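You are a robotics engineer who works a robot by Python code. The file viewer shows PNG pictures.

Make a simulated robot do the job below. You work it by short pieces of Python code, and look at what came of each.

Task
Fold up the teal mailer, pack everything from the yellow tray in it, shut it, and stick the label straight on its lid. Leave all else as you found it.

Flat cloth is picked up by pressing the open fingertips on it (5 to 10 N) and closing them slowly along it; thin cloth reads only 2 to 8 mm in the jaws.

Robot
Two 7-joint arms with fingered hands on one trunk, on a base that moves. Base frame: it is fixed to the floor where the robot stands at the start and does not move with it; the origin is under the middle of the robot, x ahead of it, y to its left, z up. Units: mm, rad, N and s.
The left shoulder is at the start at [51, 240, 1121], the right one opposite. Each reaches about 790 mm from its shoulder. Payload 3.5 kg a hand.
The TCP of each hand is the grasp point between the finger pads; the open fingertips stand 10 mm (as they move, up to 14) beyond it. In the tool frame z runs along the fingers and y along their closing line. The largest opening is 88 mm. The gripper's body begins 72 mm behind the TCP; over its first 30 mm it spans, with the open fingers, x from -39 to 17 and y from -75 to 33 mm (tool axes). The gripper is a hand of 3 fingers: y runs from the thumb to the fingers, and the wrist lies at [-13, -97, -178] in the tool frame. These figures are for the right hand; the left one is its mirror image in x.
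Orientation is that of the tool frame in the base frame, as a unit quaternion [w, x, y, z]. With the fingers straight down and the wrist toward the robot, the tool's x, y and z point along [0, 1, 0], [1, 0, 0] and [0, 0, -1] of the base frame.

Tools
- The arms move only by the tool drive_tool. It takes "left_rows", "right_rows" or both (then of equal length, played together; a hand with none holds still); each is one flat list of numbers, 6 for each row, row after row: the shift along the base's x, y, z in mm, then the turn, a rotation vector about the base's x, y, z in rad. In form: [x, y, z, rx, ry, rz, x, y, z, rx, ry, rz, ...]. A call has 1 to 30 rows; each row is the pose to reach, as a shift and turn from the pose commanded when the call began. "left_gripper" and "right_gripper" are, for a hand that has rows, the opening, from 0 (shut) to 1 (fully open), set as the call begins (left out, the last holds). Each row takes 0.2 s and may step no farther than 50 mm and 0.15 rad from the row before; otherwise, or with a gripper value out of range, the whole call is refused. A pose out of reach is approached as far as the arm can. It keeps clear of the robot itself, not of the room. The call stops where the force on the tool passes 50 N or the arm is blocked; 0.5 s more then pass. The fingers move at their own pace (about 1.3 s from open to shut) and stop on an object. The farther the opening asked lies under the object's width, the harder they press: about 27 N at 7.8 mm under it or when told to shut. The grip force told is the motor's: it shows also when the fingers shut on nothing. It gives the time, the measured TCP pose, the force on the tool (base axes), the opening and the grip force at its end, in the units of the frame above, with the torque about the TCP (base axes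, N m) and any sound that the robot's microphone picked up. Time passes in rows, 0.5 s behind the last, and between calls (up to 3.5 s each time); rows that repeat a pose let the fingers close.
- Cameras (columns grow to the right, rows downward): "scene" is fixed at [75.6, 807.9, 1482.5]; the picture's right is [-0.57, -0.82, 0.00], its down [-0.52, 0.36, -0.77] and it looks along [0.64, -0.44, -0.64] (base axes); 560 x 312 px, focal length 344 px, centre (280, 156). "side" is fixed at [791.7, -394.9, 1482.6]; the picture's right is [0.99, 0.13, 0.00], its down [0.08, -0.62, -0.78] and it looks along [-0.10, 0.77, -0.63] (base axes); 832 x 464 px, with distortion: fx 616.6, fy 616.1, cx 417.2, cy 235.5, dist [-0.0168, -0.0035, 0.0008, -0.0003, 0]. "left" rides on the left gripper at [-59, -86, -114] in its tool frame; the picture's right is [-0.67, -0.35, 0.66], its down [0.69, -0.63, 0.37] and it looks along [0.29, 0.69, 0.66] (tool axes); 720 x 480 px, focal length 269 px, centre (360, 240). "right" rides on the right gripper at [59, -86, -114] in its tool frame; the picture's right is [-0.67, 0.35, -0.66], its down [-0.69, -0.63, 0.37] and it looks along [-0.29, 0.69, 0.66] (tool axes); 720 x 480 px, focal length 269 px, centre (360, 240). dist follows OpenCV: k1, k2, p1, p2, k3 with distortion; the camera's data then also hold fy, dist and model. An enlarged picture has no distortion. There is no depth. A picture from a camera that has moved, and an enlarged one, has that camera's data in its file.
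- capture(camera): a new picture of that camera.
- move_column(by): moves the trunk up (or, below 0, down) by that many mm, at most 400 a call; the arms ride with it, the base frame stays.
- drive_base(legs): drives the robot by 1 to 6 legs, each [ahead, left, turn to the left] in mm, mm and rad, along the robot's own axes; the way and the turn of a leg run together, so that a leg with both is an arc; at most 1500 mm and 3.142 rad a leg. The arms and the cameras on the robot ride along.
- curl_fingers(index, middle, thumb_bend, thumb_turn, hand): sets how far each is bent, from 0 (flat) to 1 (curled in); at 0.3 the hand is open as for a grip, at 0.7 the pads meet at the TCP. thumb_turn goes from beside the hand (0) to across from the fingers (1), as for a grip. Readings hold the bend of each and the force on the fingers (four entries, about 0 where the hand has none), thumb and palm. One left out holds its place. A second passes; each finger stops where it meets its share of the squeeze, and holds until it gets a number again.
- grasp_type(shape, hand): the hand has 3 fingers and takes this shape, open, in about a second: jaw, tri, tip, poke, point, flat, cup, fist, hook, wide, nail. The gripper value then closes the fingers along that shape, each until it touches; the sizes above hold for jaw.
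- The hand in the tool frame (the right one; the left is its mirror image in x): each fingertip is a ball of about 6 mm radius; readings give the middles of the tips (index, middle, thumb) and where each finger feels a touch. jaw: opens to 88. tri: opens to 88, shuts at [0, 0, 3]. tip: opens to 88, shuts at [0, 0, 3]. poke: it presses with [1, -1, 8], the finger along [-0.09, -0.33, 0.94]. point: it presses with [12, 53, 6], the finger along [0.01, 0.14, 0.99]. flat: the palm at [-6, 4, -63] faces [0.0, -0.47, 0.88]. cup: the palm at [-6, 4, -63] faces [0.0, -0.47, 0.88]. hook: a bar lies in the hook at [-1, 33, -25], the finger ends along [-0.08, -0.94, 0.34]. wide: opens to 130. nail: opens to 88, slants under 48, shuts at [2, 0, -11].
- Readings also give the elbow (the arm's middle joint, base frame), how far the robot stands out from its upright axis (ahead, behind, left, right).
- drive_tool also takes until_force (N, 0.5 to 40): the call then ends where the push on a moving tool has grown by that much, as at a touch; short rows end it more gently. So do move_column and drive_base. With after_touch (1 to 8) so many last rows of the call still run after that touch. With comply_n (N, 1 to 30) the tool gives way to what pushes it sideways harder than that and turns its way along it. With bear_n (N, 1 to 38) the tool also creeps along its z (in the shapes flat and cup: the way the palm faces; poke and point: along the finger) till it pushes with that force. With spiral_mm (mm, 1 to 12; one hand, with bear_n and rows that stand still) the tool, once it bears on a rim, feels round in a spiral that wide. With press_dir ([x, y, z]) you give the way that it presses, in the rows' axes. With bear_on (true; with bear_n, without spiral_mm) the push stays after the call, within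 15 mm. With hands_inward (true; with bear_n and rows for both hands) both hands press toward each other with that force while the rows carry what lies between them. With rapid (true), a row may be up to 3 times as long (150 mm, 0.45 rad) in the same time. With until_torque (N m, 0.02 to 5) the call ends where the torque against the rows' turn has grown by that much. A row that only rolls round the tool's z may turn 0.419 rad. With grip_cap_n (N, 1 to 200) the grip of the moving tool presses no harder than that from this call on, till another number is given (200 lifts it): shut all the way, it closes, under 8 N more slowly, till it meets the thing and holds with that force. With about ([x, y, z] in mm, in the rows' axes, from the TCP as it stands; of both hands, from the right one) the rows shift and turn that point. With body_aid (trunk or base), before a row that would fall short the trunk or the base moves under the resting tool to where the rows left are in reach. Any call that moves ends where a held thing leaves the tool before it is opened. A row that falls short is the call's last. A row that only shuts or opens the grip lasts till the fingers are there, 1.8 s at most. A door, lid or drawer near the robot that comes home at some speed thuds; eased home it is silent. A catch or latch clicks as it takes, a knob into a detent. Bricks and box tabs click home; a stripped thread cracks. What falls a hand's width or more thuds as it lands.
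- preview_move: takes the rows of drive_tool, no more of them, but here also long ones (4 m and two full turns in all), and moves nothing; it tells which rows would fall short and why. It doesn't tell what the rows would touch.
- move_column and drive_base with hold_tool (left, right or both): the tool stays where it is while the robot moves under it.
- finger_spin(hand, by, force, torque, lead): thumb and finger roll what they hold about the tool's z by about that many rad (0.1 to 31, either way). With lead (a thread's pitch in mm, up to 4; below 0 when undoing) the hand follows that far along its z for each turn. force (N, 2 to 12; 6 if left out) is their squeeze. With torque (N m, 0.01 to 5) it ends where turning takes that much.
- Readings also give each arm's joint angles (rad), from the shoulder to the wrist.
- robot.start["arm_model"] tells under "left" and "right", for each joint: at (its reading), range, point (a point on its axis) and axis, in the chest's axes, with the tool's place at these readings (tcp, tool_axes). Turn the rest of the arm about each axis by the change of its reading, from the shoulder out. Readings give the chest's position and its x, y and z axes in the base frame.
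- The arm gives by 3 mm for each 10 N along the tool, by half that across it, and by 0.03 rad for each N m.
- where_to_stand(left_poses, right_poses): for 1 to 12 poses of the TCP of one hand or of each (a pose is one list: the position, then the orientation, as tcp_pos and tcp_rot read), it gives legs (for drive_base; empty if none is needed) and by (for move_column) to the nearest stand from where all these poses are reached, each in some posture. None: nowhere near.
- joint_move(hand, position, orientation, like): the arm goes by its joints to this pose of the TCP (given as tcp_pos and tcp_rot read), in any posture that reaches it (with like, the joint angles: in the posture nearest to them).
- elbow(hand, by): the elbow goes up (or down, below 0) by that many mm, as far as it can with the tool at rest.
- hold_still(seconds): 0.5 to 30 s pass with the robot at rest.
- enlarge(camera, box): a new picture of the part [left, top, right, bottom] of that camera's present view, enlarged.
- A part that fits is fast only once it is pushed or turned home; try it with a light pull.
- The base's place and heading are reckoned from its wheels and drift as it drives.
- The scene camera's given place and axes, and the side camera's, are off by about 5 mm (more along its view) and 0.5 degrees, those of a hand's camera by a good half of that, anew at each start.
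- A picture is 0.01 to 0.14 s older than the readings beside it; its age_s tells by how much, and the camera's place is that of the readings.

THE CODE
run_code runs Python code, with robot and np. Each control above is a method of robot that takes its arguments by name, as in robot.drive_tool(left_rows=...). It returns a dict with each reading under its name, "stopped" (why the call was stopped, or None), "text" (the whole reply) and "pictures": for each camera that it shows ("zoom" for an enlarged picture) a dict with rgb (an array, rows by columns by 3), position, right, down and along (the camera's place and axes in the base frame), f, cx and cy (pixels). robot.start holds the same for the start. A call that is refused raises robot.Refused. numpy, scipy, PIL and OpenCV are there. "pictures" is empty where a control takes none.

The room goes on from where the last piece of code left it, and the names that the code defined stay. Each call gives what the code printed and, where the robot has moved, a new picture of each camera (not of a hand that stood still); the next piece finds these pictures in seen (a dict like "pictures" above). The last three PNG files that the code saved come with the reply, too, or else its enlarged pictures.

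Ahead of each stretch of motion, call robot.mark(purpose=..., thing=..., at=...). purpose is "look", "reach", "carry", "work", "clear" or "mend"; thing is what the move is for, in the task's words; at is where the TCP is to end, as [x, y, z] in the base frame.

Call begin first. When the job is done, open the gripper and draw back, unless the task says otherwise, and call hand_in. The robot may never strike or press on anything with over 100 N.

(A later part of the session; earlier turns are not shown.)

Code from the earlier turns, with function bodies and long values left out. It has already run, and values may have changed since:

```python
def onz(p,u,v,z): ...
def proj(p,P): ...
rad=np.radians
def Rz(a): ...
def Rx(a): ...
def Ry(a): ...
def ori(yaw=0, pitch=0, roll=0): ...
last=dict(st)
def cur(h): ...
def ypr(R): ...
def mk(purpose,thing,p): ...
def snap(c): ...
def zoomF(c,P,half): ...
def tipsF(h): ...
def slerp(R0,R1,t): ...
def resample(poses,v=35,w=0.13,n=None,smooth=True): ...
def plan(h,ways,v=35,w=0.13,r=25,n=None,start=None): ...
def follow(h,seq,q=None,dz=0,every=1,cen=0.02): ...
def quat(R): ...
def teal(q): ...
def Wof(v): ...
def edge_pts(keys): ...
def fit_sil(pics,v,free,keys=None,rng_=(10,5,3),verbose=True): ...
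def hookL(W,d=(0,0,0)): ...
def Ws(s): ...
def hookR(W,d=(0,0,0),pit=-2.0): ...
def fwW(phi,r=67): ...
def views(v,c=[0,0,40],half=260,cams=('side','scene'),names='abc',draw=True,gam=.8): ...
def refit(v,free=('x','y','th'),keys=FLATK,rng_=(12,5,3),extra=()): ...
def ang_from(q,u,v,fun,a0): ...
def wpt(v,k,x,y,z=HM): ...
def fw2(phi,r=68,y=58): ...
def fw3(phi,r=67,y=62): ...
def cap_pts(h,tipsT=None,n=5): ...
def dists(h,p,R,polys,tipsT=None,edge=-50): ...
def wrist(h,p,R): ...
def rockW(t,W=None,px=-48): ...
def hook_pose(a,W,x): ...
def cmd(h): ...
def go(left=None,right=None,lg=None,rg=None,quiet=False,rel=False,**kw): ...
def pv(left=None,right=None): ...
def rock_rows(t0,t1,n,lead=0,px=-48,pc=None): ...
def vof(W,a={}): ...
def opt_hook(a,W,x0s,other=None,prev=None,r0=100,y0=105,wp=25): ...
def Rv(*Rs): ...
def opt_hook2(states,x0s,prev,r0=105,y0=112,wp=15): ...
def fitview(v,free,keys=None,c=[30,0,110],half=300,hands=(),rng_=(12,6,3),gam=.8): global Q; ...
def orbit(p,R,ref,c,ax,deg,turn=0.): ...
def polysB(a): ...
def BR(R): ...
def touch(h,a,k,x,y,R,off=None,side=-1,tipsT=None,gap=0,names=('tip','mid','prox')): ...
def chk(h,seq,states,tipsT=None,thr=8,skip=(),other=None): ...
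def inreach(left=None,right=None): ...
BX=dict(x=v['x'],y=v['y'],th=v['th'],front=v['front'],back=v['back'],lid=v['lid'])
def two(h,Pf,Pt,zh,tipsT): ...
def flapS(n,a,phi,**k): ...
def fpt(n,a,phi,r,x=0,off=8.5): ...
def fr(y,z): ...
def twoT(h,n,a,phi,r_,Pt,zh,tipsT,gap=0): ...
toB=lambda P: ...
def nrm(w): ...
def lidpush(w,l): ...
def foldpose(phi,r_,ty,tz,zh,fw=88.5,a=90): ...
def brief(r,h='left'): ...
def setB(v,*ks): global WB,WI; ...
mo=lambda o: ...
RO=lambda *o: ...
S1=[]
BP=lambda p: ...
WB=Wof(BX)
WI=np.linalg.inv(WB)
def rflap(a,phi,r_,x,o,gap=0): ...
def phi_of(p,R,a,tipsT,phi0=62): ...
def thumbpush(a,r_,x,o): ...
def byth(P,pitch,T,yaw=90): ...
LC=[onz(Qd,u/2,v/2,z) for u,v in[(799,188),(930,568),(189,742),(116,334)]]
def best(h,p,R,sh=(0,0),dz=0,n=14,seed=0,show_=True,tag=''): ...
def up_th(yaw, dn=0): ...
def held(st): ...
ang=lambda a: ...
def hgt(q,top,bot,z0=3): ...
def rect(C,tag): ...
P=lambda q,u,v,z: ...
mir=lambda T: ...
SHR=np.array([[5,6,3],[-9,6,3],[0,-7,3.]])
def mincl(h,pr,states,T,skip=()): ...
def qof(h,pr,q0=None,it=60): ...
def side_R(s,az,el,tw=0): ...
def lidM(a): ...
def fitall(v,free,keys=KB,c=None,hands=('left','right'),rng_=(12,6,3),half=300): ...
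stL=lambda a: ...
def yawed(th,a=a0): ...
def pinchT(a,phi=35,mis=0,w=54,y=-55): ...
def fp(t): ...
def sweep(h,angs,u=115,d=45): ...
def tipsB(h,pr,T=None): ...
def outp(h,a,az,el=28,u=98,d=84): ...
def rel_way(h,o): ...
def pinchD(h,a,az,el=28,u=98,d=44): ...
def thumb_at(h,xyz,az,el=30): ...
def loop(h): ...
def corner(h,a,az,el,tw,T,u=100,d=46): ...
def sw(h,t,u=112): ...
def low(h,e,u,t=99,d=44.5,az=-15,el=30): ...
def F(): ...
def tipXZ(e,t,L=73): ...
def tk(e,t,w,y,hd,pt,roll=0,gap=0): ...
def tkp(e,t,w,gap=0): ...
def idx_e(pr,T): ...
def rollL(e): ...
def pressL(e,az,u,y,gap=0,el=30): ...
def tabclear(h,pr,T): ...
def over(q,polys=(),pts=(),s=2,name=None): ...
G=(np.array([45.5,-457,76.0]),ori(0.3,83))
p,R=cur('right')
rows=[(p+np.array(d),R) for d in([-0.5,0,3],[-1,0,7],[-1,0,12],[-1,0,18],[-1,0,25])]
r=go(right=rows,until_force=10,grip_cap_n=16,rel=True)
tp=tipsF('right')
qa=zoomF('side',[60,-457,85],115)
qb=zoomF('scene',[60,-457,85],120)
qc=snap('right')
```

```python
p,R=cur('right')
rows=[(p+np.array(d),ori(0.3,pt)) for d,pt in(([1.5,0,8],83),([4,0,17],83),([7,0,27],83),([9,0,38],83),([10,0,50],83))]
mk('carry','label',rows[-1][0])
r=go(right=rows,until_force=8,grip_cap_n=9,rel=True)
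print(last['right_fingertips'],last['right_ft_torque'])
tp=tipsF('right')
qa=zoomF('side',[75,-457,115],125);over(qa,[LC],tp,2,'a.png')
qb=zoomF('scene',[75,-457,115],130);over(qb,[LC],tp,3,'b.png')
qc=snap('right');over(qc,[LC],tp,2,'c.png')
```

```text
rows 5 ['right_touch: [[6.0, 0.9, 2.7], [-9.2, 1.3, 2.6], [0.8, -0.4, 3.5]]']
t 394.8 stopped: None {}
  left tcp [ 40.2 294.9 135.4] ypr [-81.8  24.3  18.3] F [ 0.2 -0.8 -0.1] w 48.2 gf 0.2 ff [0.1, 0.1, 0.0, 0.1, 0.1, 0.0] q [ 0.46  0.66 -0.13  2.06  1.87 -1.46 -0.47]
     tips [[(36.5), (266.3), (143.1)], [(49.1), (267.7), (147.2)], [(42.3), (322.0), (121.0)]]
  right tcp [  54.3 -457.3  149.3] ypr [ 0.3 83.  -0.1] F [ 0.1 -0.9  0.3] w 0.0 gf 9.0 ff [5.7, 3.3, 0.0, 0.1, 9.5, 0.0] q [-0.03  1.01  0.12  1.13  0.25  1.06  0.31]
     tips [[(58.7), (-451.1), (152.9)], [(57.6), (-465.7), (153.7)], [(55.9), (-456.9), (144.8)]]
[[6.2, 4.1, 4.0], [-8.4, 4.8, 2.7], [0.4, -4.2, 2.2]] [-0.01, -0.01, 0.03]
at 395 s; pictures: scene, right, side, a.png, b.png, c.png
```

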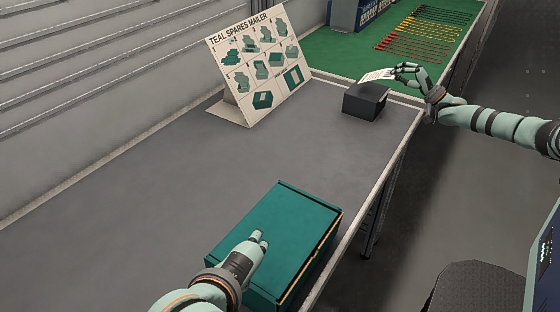

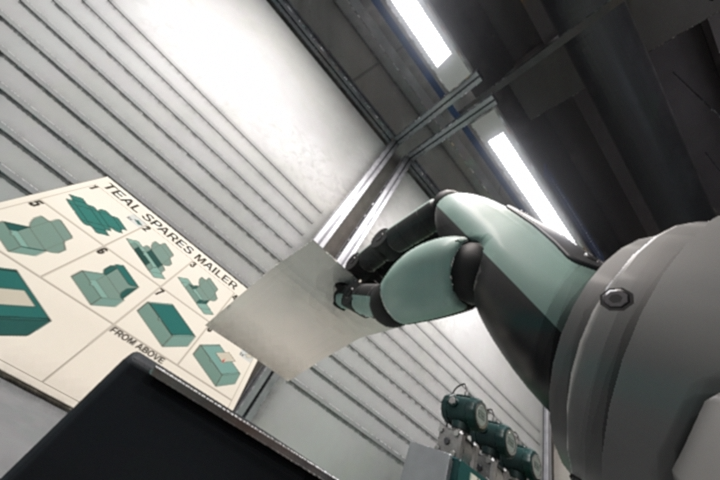

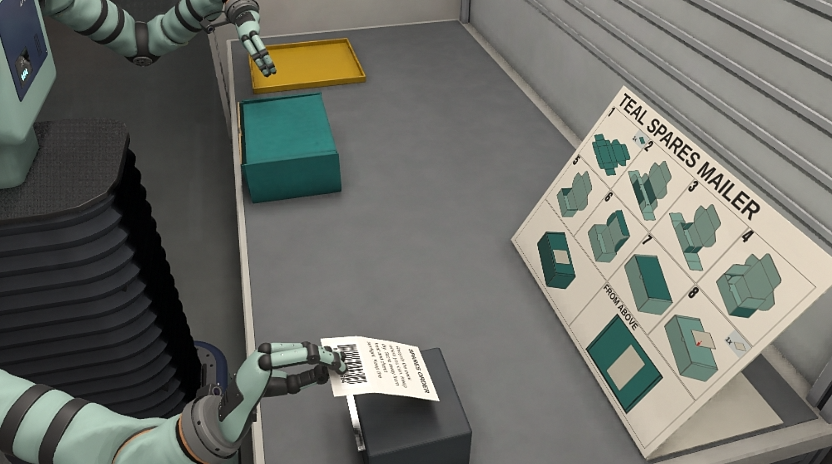

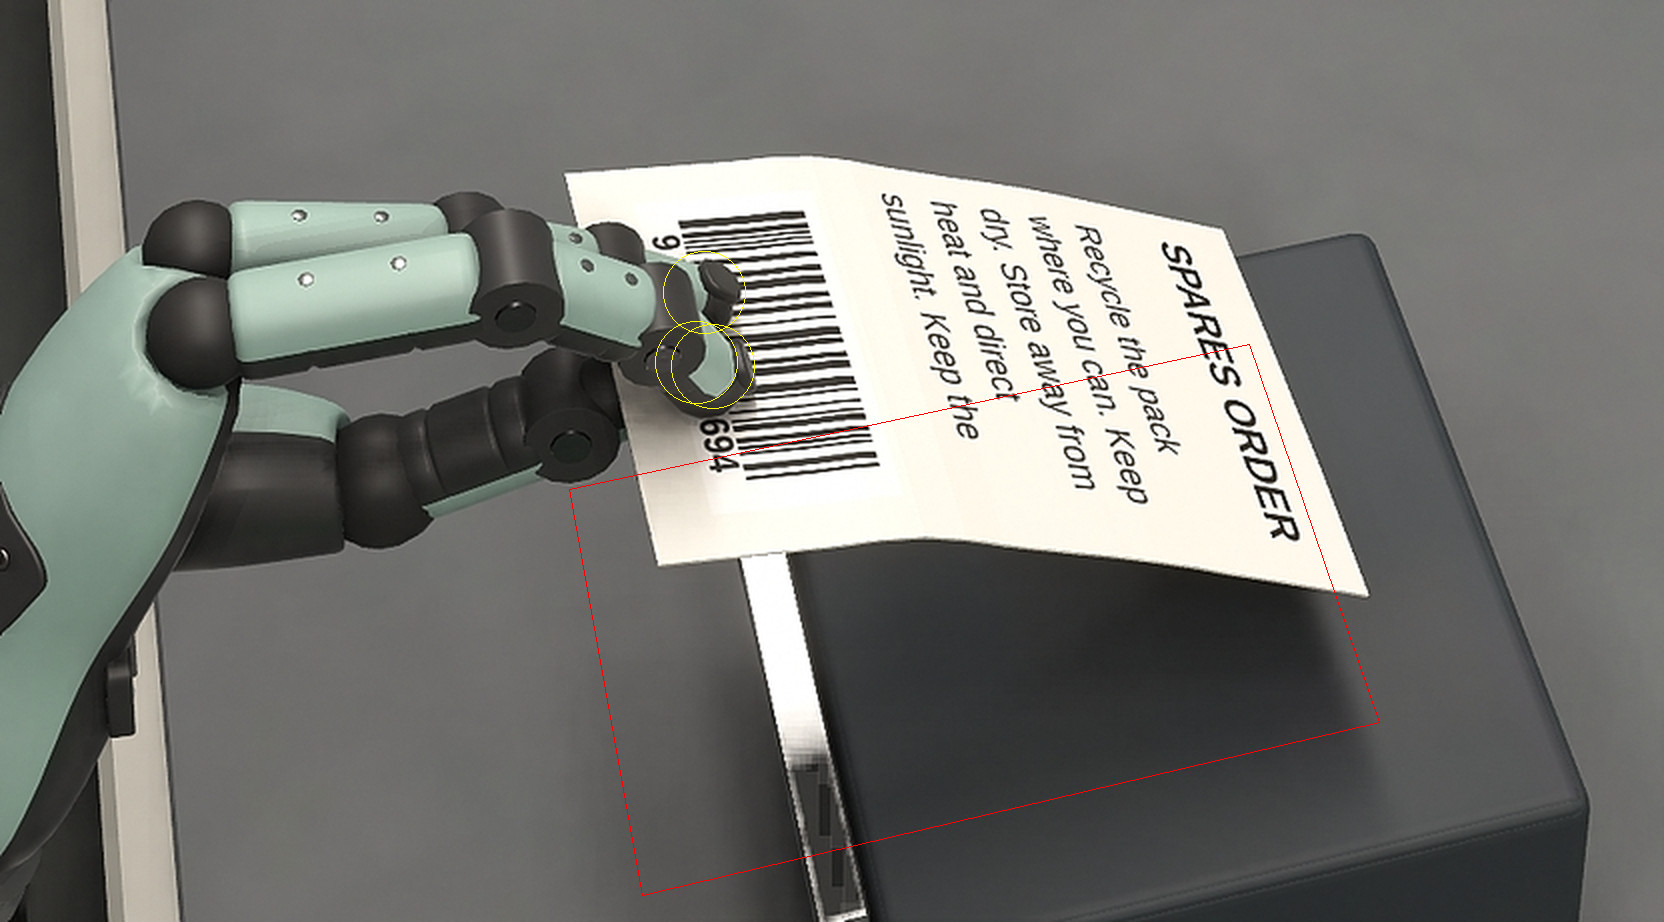

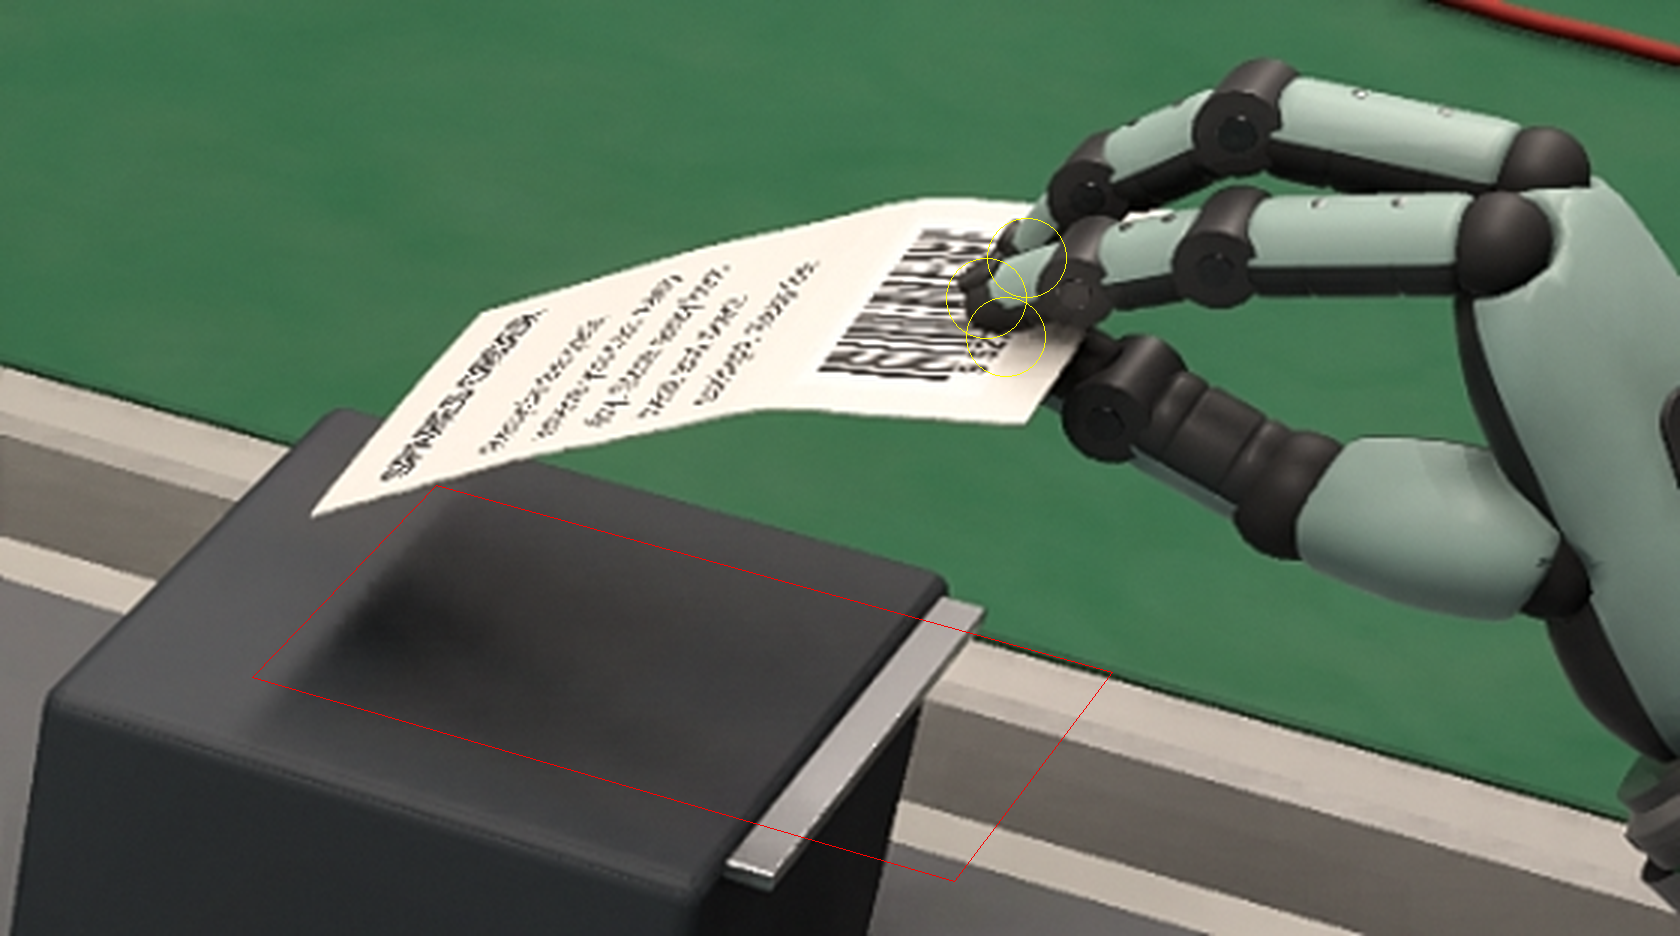

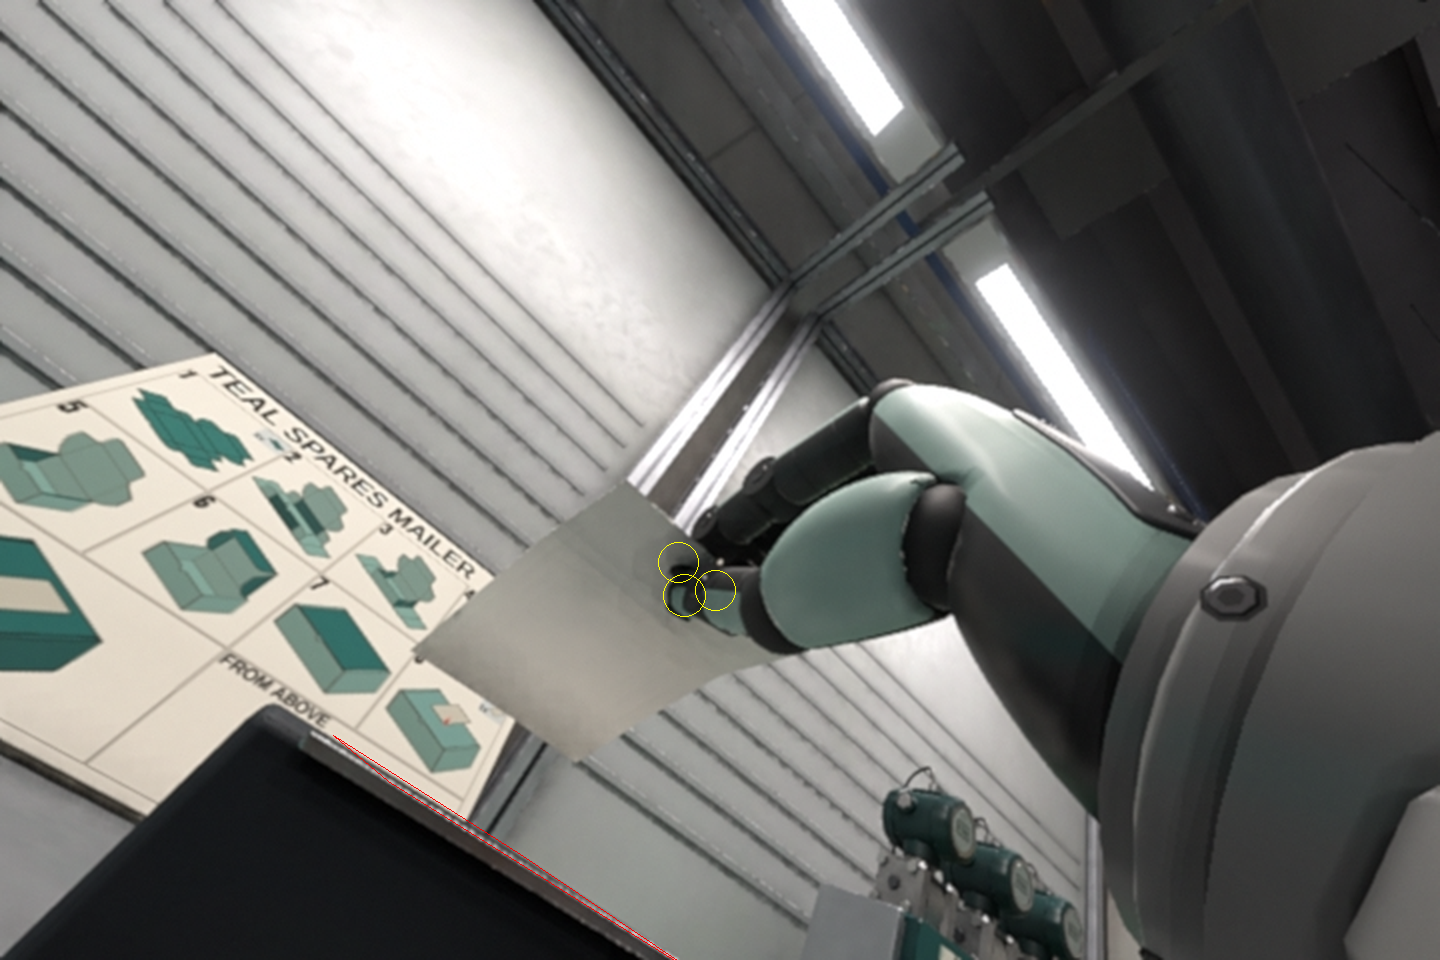

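```python
from scipy.optimize import least_squares
from scipy.ndimage import map_coordinates,gaussian_filter
LW,LLn=76.6,114.6
def label_pts(x):
    "x: near-edge middle (3), yaw, roll, slopes of the three sections (deg, down positive) -> left and right edge polylines"
    Rm=Rz(rad(x[3]))@Rx(rad(x[4]));c=[np.zeros(3)]
    for a in x[5:8]: c.append(c[-1]+LLn/3*np.array([np.cos(rad(a)),0,-np.sin(rad(a))]))
    c=np.array(c);return (c+[0,LW/2,0])@Rm.T+x[:3],(c-[0,LW/2,0])@Rm.T+x[:3]
def label_poly(x): Lf,Rt=label_pts(x);return np.vstack([Lf,Rt[::-1]])
def lab_samples(x):
    Pn=label_poly(x);A=[];T=[]
    for i in range(8):
        a,b=Pn[i],Pn[(i+1)%8];n=14 if i in(3,7) else 7
        for t in np.linspace(.12,.88,n): A.append(a+(b-a)*t);T.append((b-a)/np.linalg.norm(b-a))
    return np.array(A),np.array(T),Pn.mean(0)
def fit_label(x,pics,free=range(8),rng=(14,6,3)):
    x=np.array(x,float);free=list(free)
    Gs=[gaussian_filter(q['rgb'].astype(float).min(2),.7) for q in pics]
    for rg in rng:
        A,T,c=lab_samples(x);obs=[]
        for q,g in zip(pics,Gs):
            uv=proj(q,A);t=proj(q,A+T)-uv;t/=np.linalg.norm(t,axis=1)[:,None];n=np.c_[t[:,1],-t[:,0]];n*=np.sign(((uv-proj(q,c))*n).sum(1))[:,None]
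            s=np.arange(-rg,rg+.01,.25);S=uv[:,None]+n[:,None]*s[None,:,None]
            val=lambda d:map_coordinates(g,[(S+n[:,None]*d)[...,1]-.5,(S+n[:,None]*d)[...,0]-.5],order=1,mode='nearest')
            gr=val(-1)-val(1);gr[val(-2.5)<165]=0;k=gr.argmax(1);ok=(gr.max(1)>35)&(k>0)&(k<len(s)-1)
            obs.append((q,ok,S[np.arange(len(A)),k],n,np.linalg.norm(c-q['position'])/q['f']))
        def res(z):
            y=x.copy();y[free]=z;A=lab_samples(y)[0]
            return np.concatenate([(((proj(q,A)-e)*n).sum(1)*mm)[ok] for q,ok,e,n,mm in obs])
        o=least_squares(res,x[free],loss='soft_l1',f_scale=.4);x[free]=o.x
    print('label',x.round(2),'med',np.median(abs(o.fun)).round(2),[int(b[1].sum()) for b in obs]);return x
xl=fit_label([43,-457.5,150.5,0.3,0,9,29,34],[qa,qb],rng=(24,12,6,3))
over(qa,[label_poly(xl)],(),2,'a.png');over(qb,[label_poly(xl)],(),3,'b.png');over(qc,[label_poly(xl)],(),2,'c.png')
p,R=cur('right');print((label_poly(xl)-p)@R)
```

```text
label [  43.56 -458.46  150.93    1.52   -1.8    10.77   28.05   30.88] med 0.1 [62, 56]
[[ 37.1484  -0.9187 -11.5246]
 [ 37.7551  -3.4466  26.5868]
 [ 37.9483 -17.1758  62.2338]
 [ 38.0712 -32.6474  97.1602]
 [-38.4748 -30.1272  98.5459]
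 [-38.5977 -14.6557  63.6195]
 [-38.7909  -0.9264  27.9725]
 [-39.3976   1.6014 -10.139 ]]
at 395 s; pictures: a.png, b.png, c.png
```

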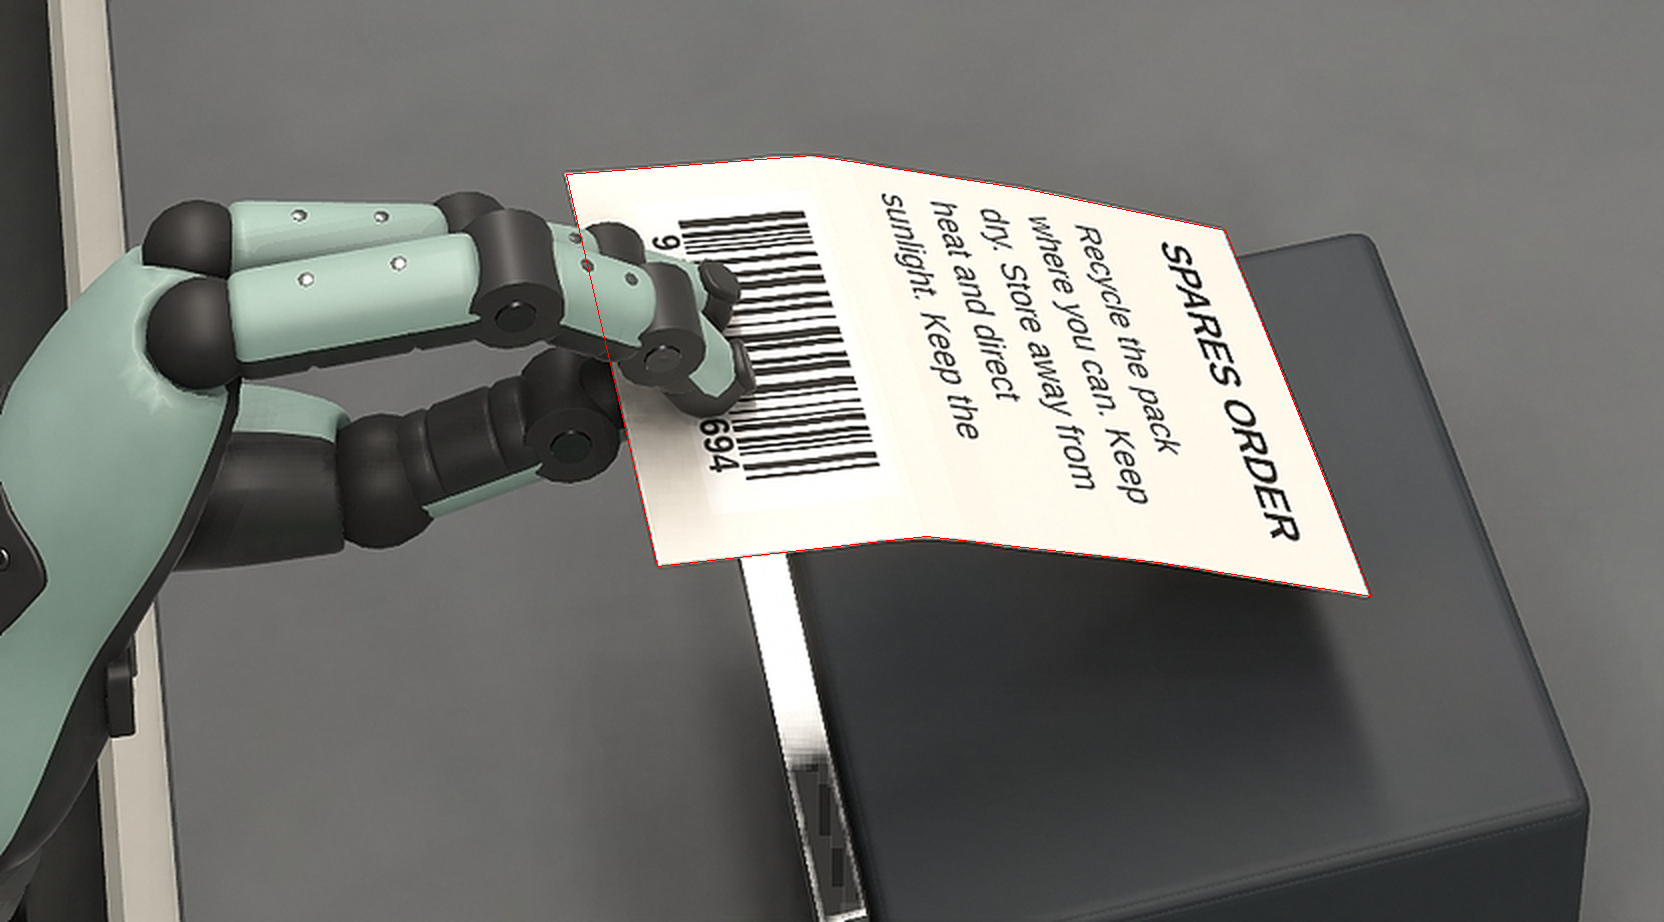

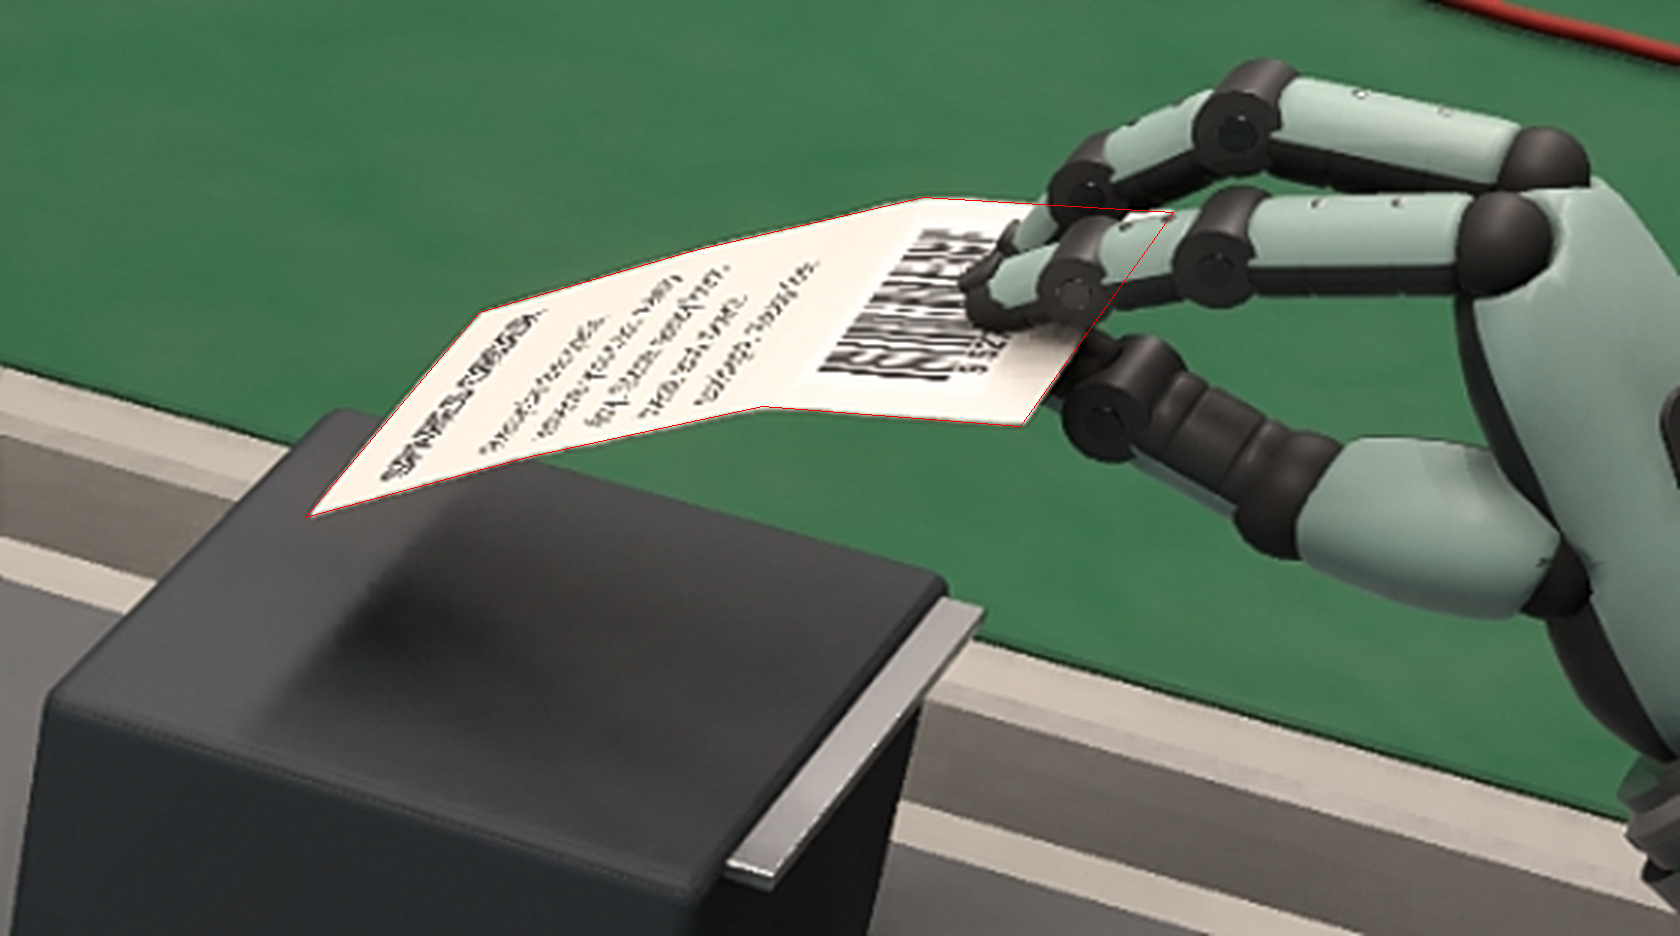

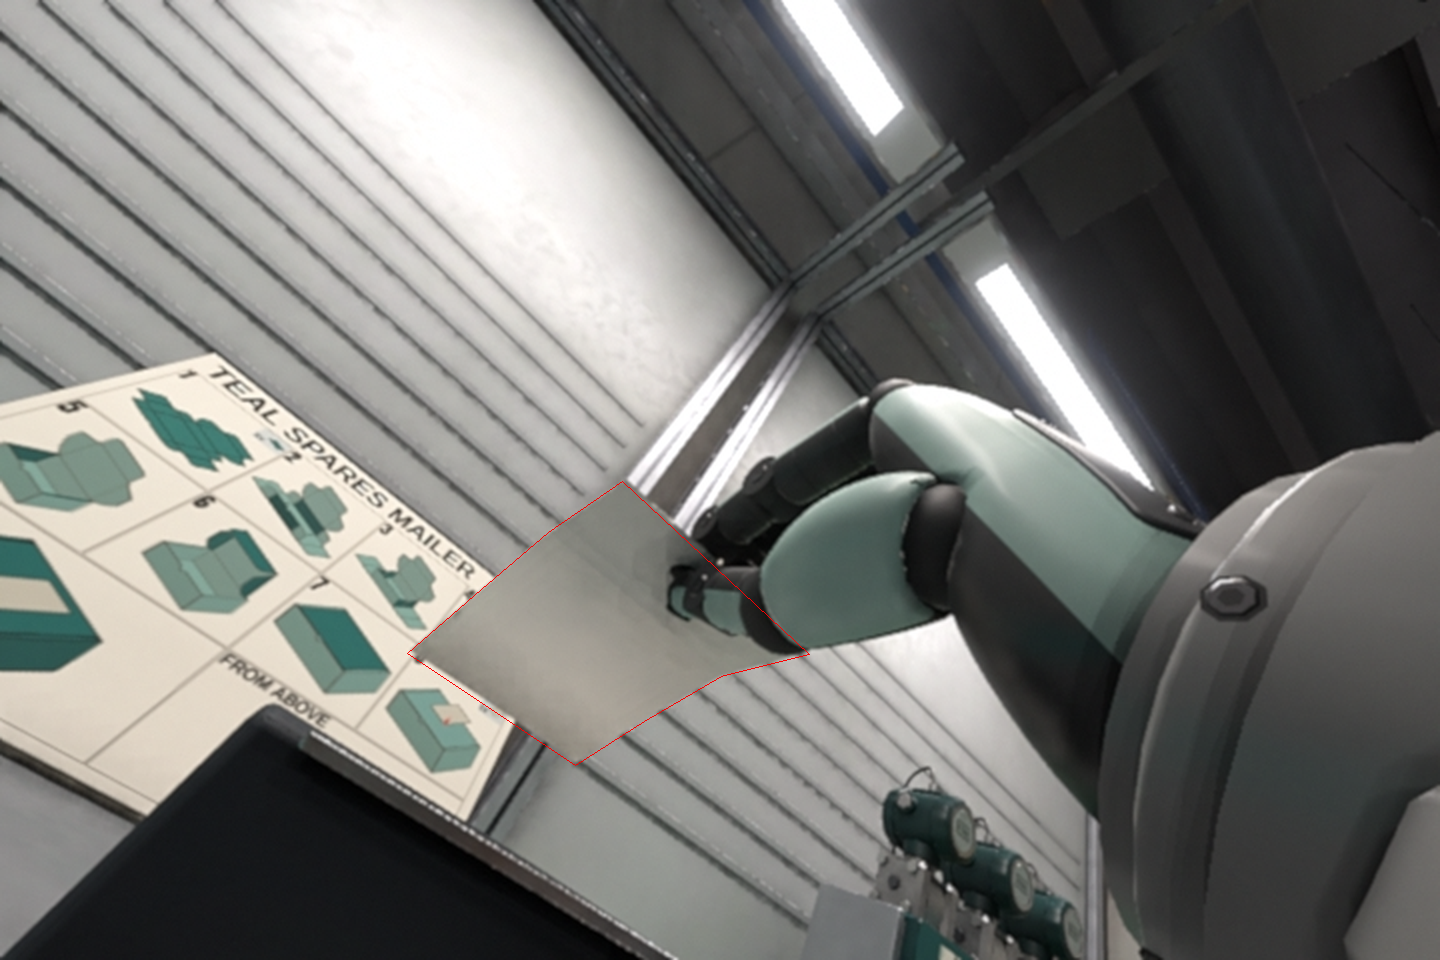

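```python
def inhand(xl):
    global ML,NL,S1
    p,R=cur('right');ML=R.T@Rz(rad(xl[3]))@Rx(rad(xl[4]));NL=(xl[:3]-p)@R;S1=xl[5]
inhand(xl)
def handfor(nearB,s1):
    R=WB[:3,:3]@Ry(rad(s1-S1))@ML.T;return BP(nearB)-R@NL,R
SEG=LLn/3;ext=lambda s:SEG*np.cos(np.radians(s)).sum();hgt=lambda s:SEG*np.sin(np.radians(s)).sum()
s0=xl[5:8];FX,FY=57.0,-20.0
HOV=handfor([FX-ext(s0),FY,80.4+10+hgt(s0)],s0[0]);print(HOV[0],ypr(HOV[1]))
p0,R0=cur('right')
sR=plan('right',[(np.array([30,-150,156.]),slerp(R0,HOV[1],.5)),(HOV[0]+[0,-25,18],HOV[1]),HOV],v=40,r=25)
sR=resample([cur('right'),sR[0]],n=2)+sR[1:-2]+resample(sR[-3:],n=4)
chk('right',sR[-6:],[{}]*6,SHR,25);follow('right',sR,every=4)
if inreach(None,sR):
    mk('carry','label',HOV[0])
    r=go(right=sR)
    c=BP([0,-10,95]);qa=zoomF('side',c,170);qb=zoomF('scene',c,190)
    p,R=cur('right');xg=np.r_[p+R@NL,BX['th'],0,s0]
    xl=fit_label(xg,[qa,qb],rng=(12,6,3))
    tgt=[BP([x,y,80.8-(77-x)*.0245]) for x,y in((57,18.3),(57,-58.3),(-57.6,-58.3),(-57.6,18.3))]
    lidp=polysB({})['lid']+[0,0,1.4]
    over(qa,[label_poly(xl),tgt,lidp],(),2,'a.png');over(qb,[label_poly(xl),tgt,lidp],(),3,'b.png')
```

```text
[ 21.68   157.7754 133.4812] [-2.3 83.   1.7]
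0 [ 24.  46. 153.] [-1.9 83.   1.5] {} 
1 [ 23.  85. 152.] [-2.  83.   1.6] {} 
2 [ 23. 104. 151.] [-2.1 83.   1.7] {} 
3 [ 22. 123. 151.] [-2.2 83.   1.7] {} 
4 [ 22. 141. 142.] [-2.2 83.   1.7] {} 
5 [ 22. 158. 133.] [-2.3 83.   1.7] {} 
   0 [-0.07  0.97  0.15  1.24  0.27  0.98  0.28] m 1.08 err 0 elb [-379. -320.  153.]
   4 [-0.2   0.66  0.24  1.78  0.34  0.59  0.1 ] m 0.73 err 0 elb [-428. -258.   93.]
   8 [-0.22  0.27  0.07  2.13  0.33  0.33 -0.2 ] m 0.39 err 0 elb [-443. -151.   40.]
   12 [-0.21  0.03 -0.34  2.15  0.61  0.42 -0.97] m 0.36 err 0 elb [-437.  -68.   28.]
   16 [ 0.05  0.11 -0.79  1.98  0.92  0.95 -1.7 ] m 0.51 err 0 elb [-363.  -82.   20.]
   18 [ 0.14  0.09 -0.89  1.85  0.87  1.12 -1.75] m 0.49 err 0 elb [-339.  -72.   21.]
preview 19 ['every row is in reach']
rows 19 ['right_touch: [[4.2, -0.3, 3.2], [-10.0, 1.2, 2.1], [-0.3, 0.0, 2.3]]']
t 400.1 stopped: None {}
  left tcp [ 39.4 296.3 135.6] ypr [-81.8  24.3  18.3] F [ 0.  -0.7  0.7] w 48.2 gf 0.1 ff [0.1, 0.0, 0.0, 0.0, 0.0, 0.1] q [ 0.46  0.66 -0.13  2.06  1.87 -1.46 -0.47]
     tips [[(35.7), (267.7), (143.3)], [(48.3), (269.1), (147.4)], [(41.5), (323.5), (121.2)]]
  right tcp [ 21.7 158.3 134.2] ypr [-2.3 82.8  1.5] F [-0.3 -0.7  0. ] w 0.0 gf 9.2 ff [5.9, 2.0, 0.0, 0.0, 7.3, 0.0] q [ 0.22  0.17 -0.96  1.87  0.94  1.25 -1.86]
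     tips [[(25.3), (162.2), (138.0)], [(24.6), (148.2), (138.2)], [(23.4), (158.1), (129.8)]]
label [ 12.18 158.5  135.91  -0.4    1.25  12.14  28.88  31.49] med 0.14 [57, 58]
at 400 s; pictures: scene, right, side, a.png, b.png
```

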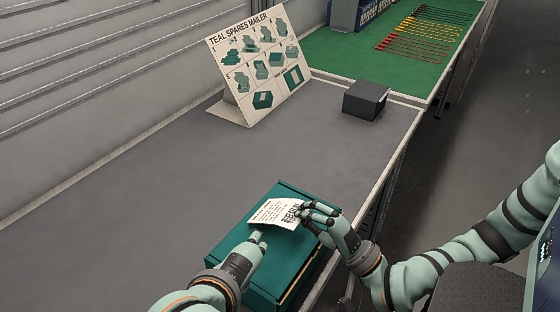

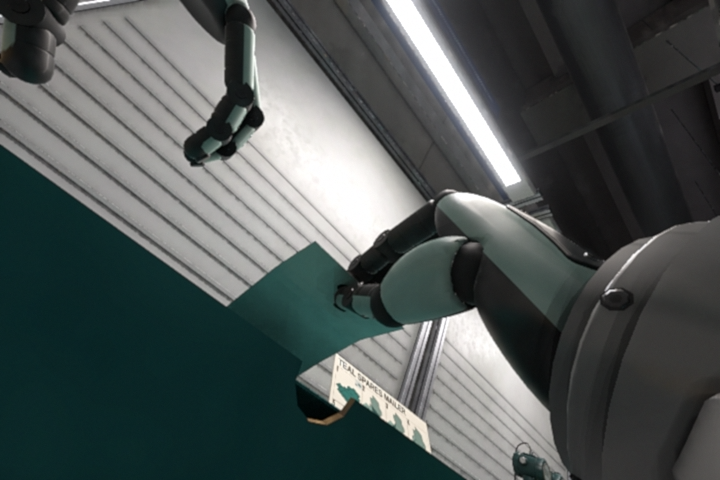

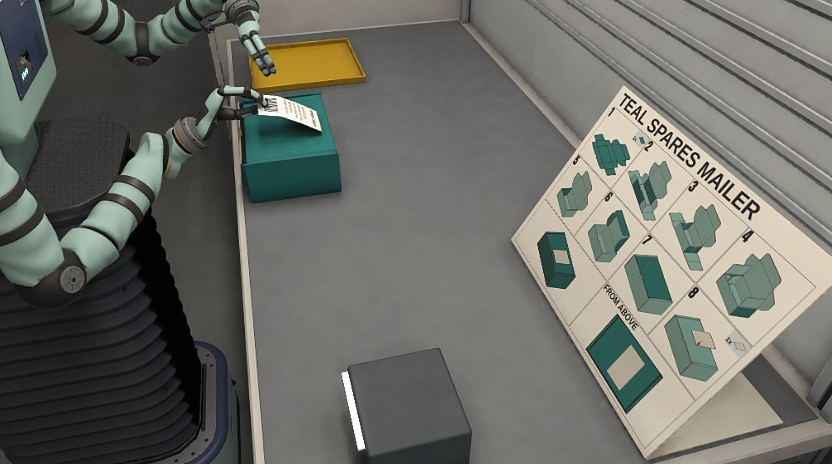

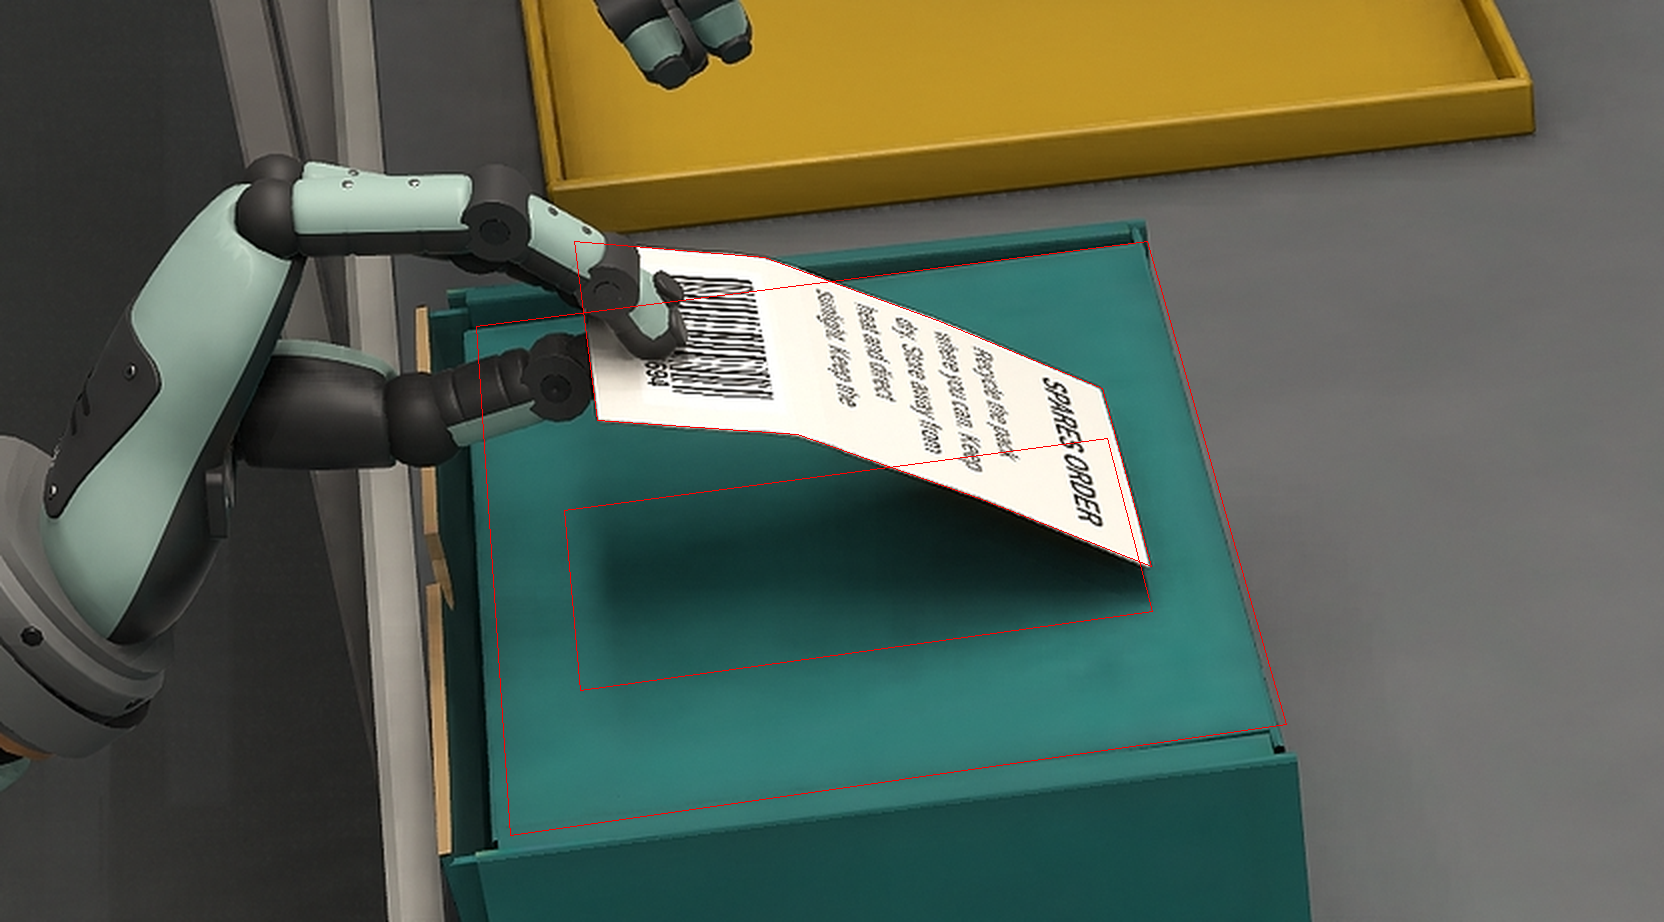

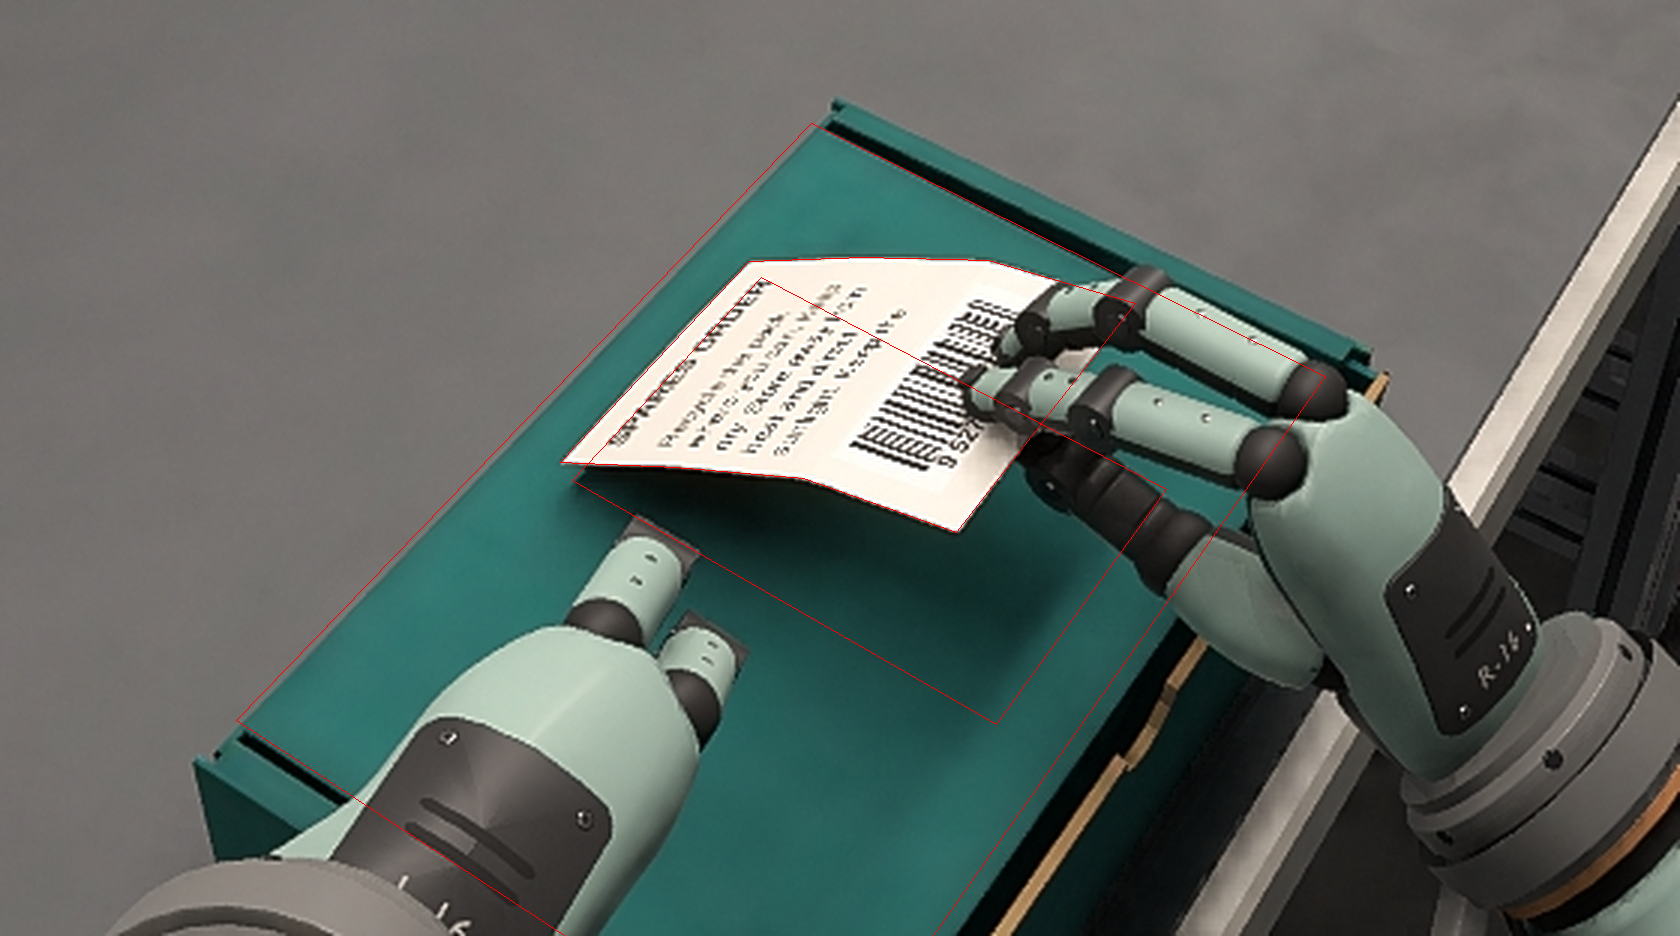

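```python
def edge_line(q,A,B,n=24,rg=9):
    g=gaussian_filter(q['rgb'].astype(float),(.8,.8,0));a,b=np.array(A,float),np.array(B,float);t=(b-a)/np.linalg.norm(b-a);nn=np.array([t[1],-t[0]]);out=[]
    s=np.arange(-rg,rg+.01,.2)
    for f in np.linspace(0,1,n):
        S=a+(b-a)*f+nn*s[:,None];val=lambda d:np.stack([map_coordinates(g[...,c],[(S+nn*d)[:,1]-.5,(S+nn*d)[:,0]-.5],order=1) for c in range(3)],1)
        out.append(S[np.linalg.norm(val(1)-val(-1),axis=1).argmax()])
    return np.array(out)
def world_line(q,uv,zf,tag):
    Pw=[]
    for u,w in uv:
        z=80.
        for _ in range(2): Pq=onz(q,u,w,z);z=zf(toB(Pq))
        Pw.append(Pq)
    Pw=np.array(Pw);Pb=np.array([(WI@np.r_[a,1])[:3] for a in Pw]);k=int(np.ptp(Pb[:,1])>np.ptp(Pb[:,0]))
    o=least_squares(lambda c:c[0]+c[1]*Pb[:,k]-Pb[:,1-k],[Pb[:,1-k].mean(),0],loss='soft_l1',f_scale=.2)
    print(tag,'offset %.1f'%o.x[0],'yaw %.2f'%(BX['th']+np.degrees(o.x[1])*(1 if k==0 else -1)),'rms %.2f'%np.median(abs(o.fun)))
zl=lambda b:80.8-(77-b[0])*.0245
world_line(qa,edge_line(qa,np.array([1147,268])/2,np.array([1272,708])/2,rg=4),lambda b:80.,'side back edge')
world_line(qa,edge_line(qa,np.array([470,420])/2,np.array([492,820])/2,rg=3),lambda b:76.5,'side front edge')
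world_line(qa,edge_line(qa,np.array([520,853])/2,np.array([1280,759])/2,rg=2.5),lambda b:82.,'side right wall outer')
world_line(qb,edge_line(qb,np.array([800,146])/3,np.array([262,700])/3,rg=3),lambda b:80.,'scene back edge')
world_line(qb,edge_line(qb,np.array([845,143])/3,np.array([1080,258])/3,rg=2),zl,'scene lid right edge')
world_line(qb,edge_line(qb,np.array([860,110])/3,np.array([1340,336])/3,rg=2),lambda b:82.,'scene right wall outer')
world_line(qb,edge_line(qb,np.array([1150,640])/3,np.array([935,925])/3,rg=3),lambda b:77.,'scene front edge')
print(np.array([(WI@np.r_[a,1])[:3] for a in label_poly(xl)]).round(1))
```

```text
side back edge offset 75.9 yaw -1.14 rms 0.08
side front edge offset -76.0 yaw -1.26 rms 0.12
side right wall outer offset -125.0 yaw -0.73 rms 0.31
scene back edge offset 75.6 yaw -1.15 rms 0.07
scene lid right edge offset -109.5 yaw -1.60 rms 0.12
scene right wall outer offset -120.4 yaw -1.33 rms 0.09
scene front edge offset -75.9 yaw -3.14 rms 0.09
[[-46.2  19.8 136.7]
 [ -8.9  20.3 128.7]
 [ 24.6  21.1 110.3]
 [ 57.2  21.9  90.3]
 [ 58.  -54.7  88.6]
 [ 25.4 -55.5 108.6]
 [ -8.1 -56.2 127. ]
 [-45.4 -56.8 135.1]]
at 400 s; pictures: none, as the robot has not moved
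```

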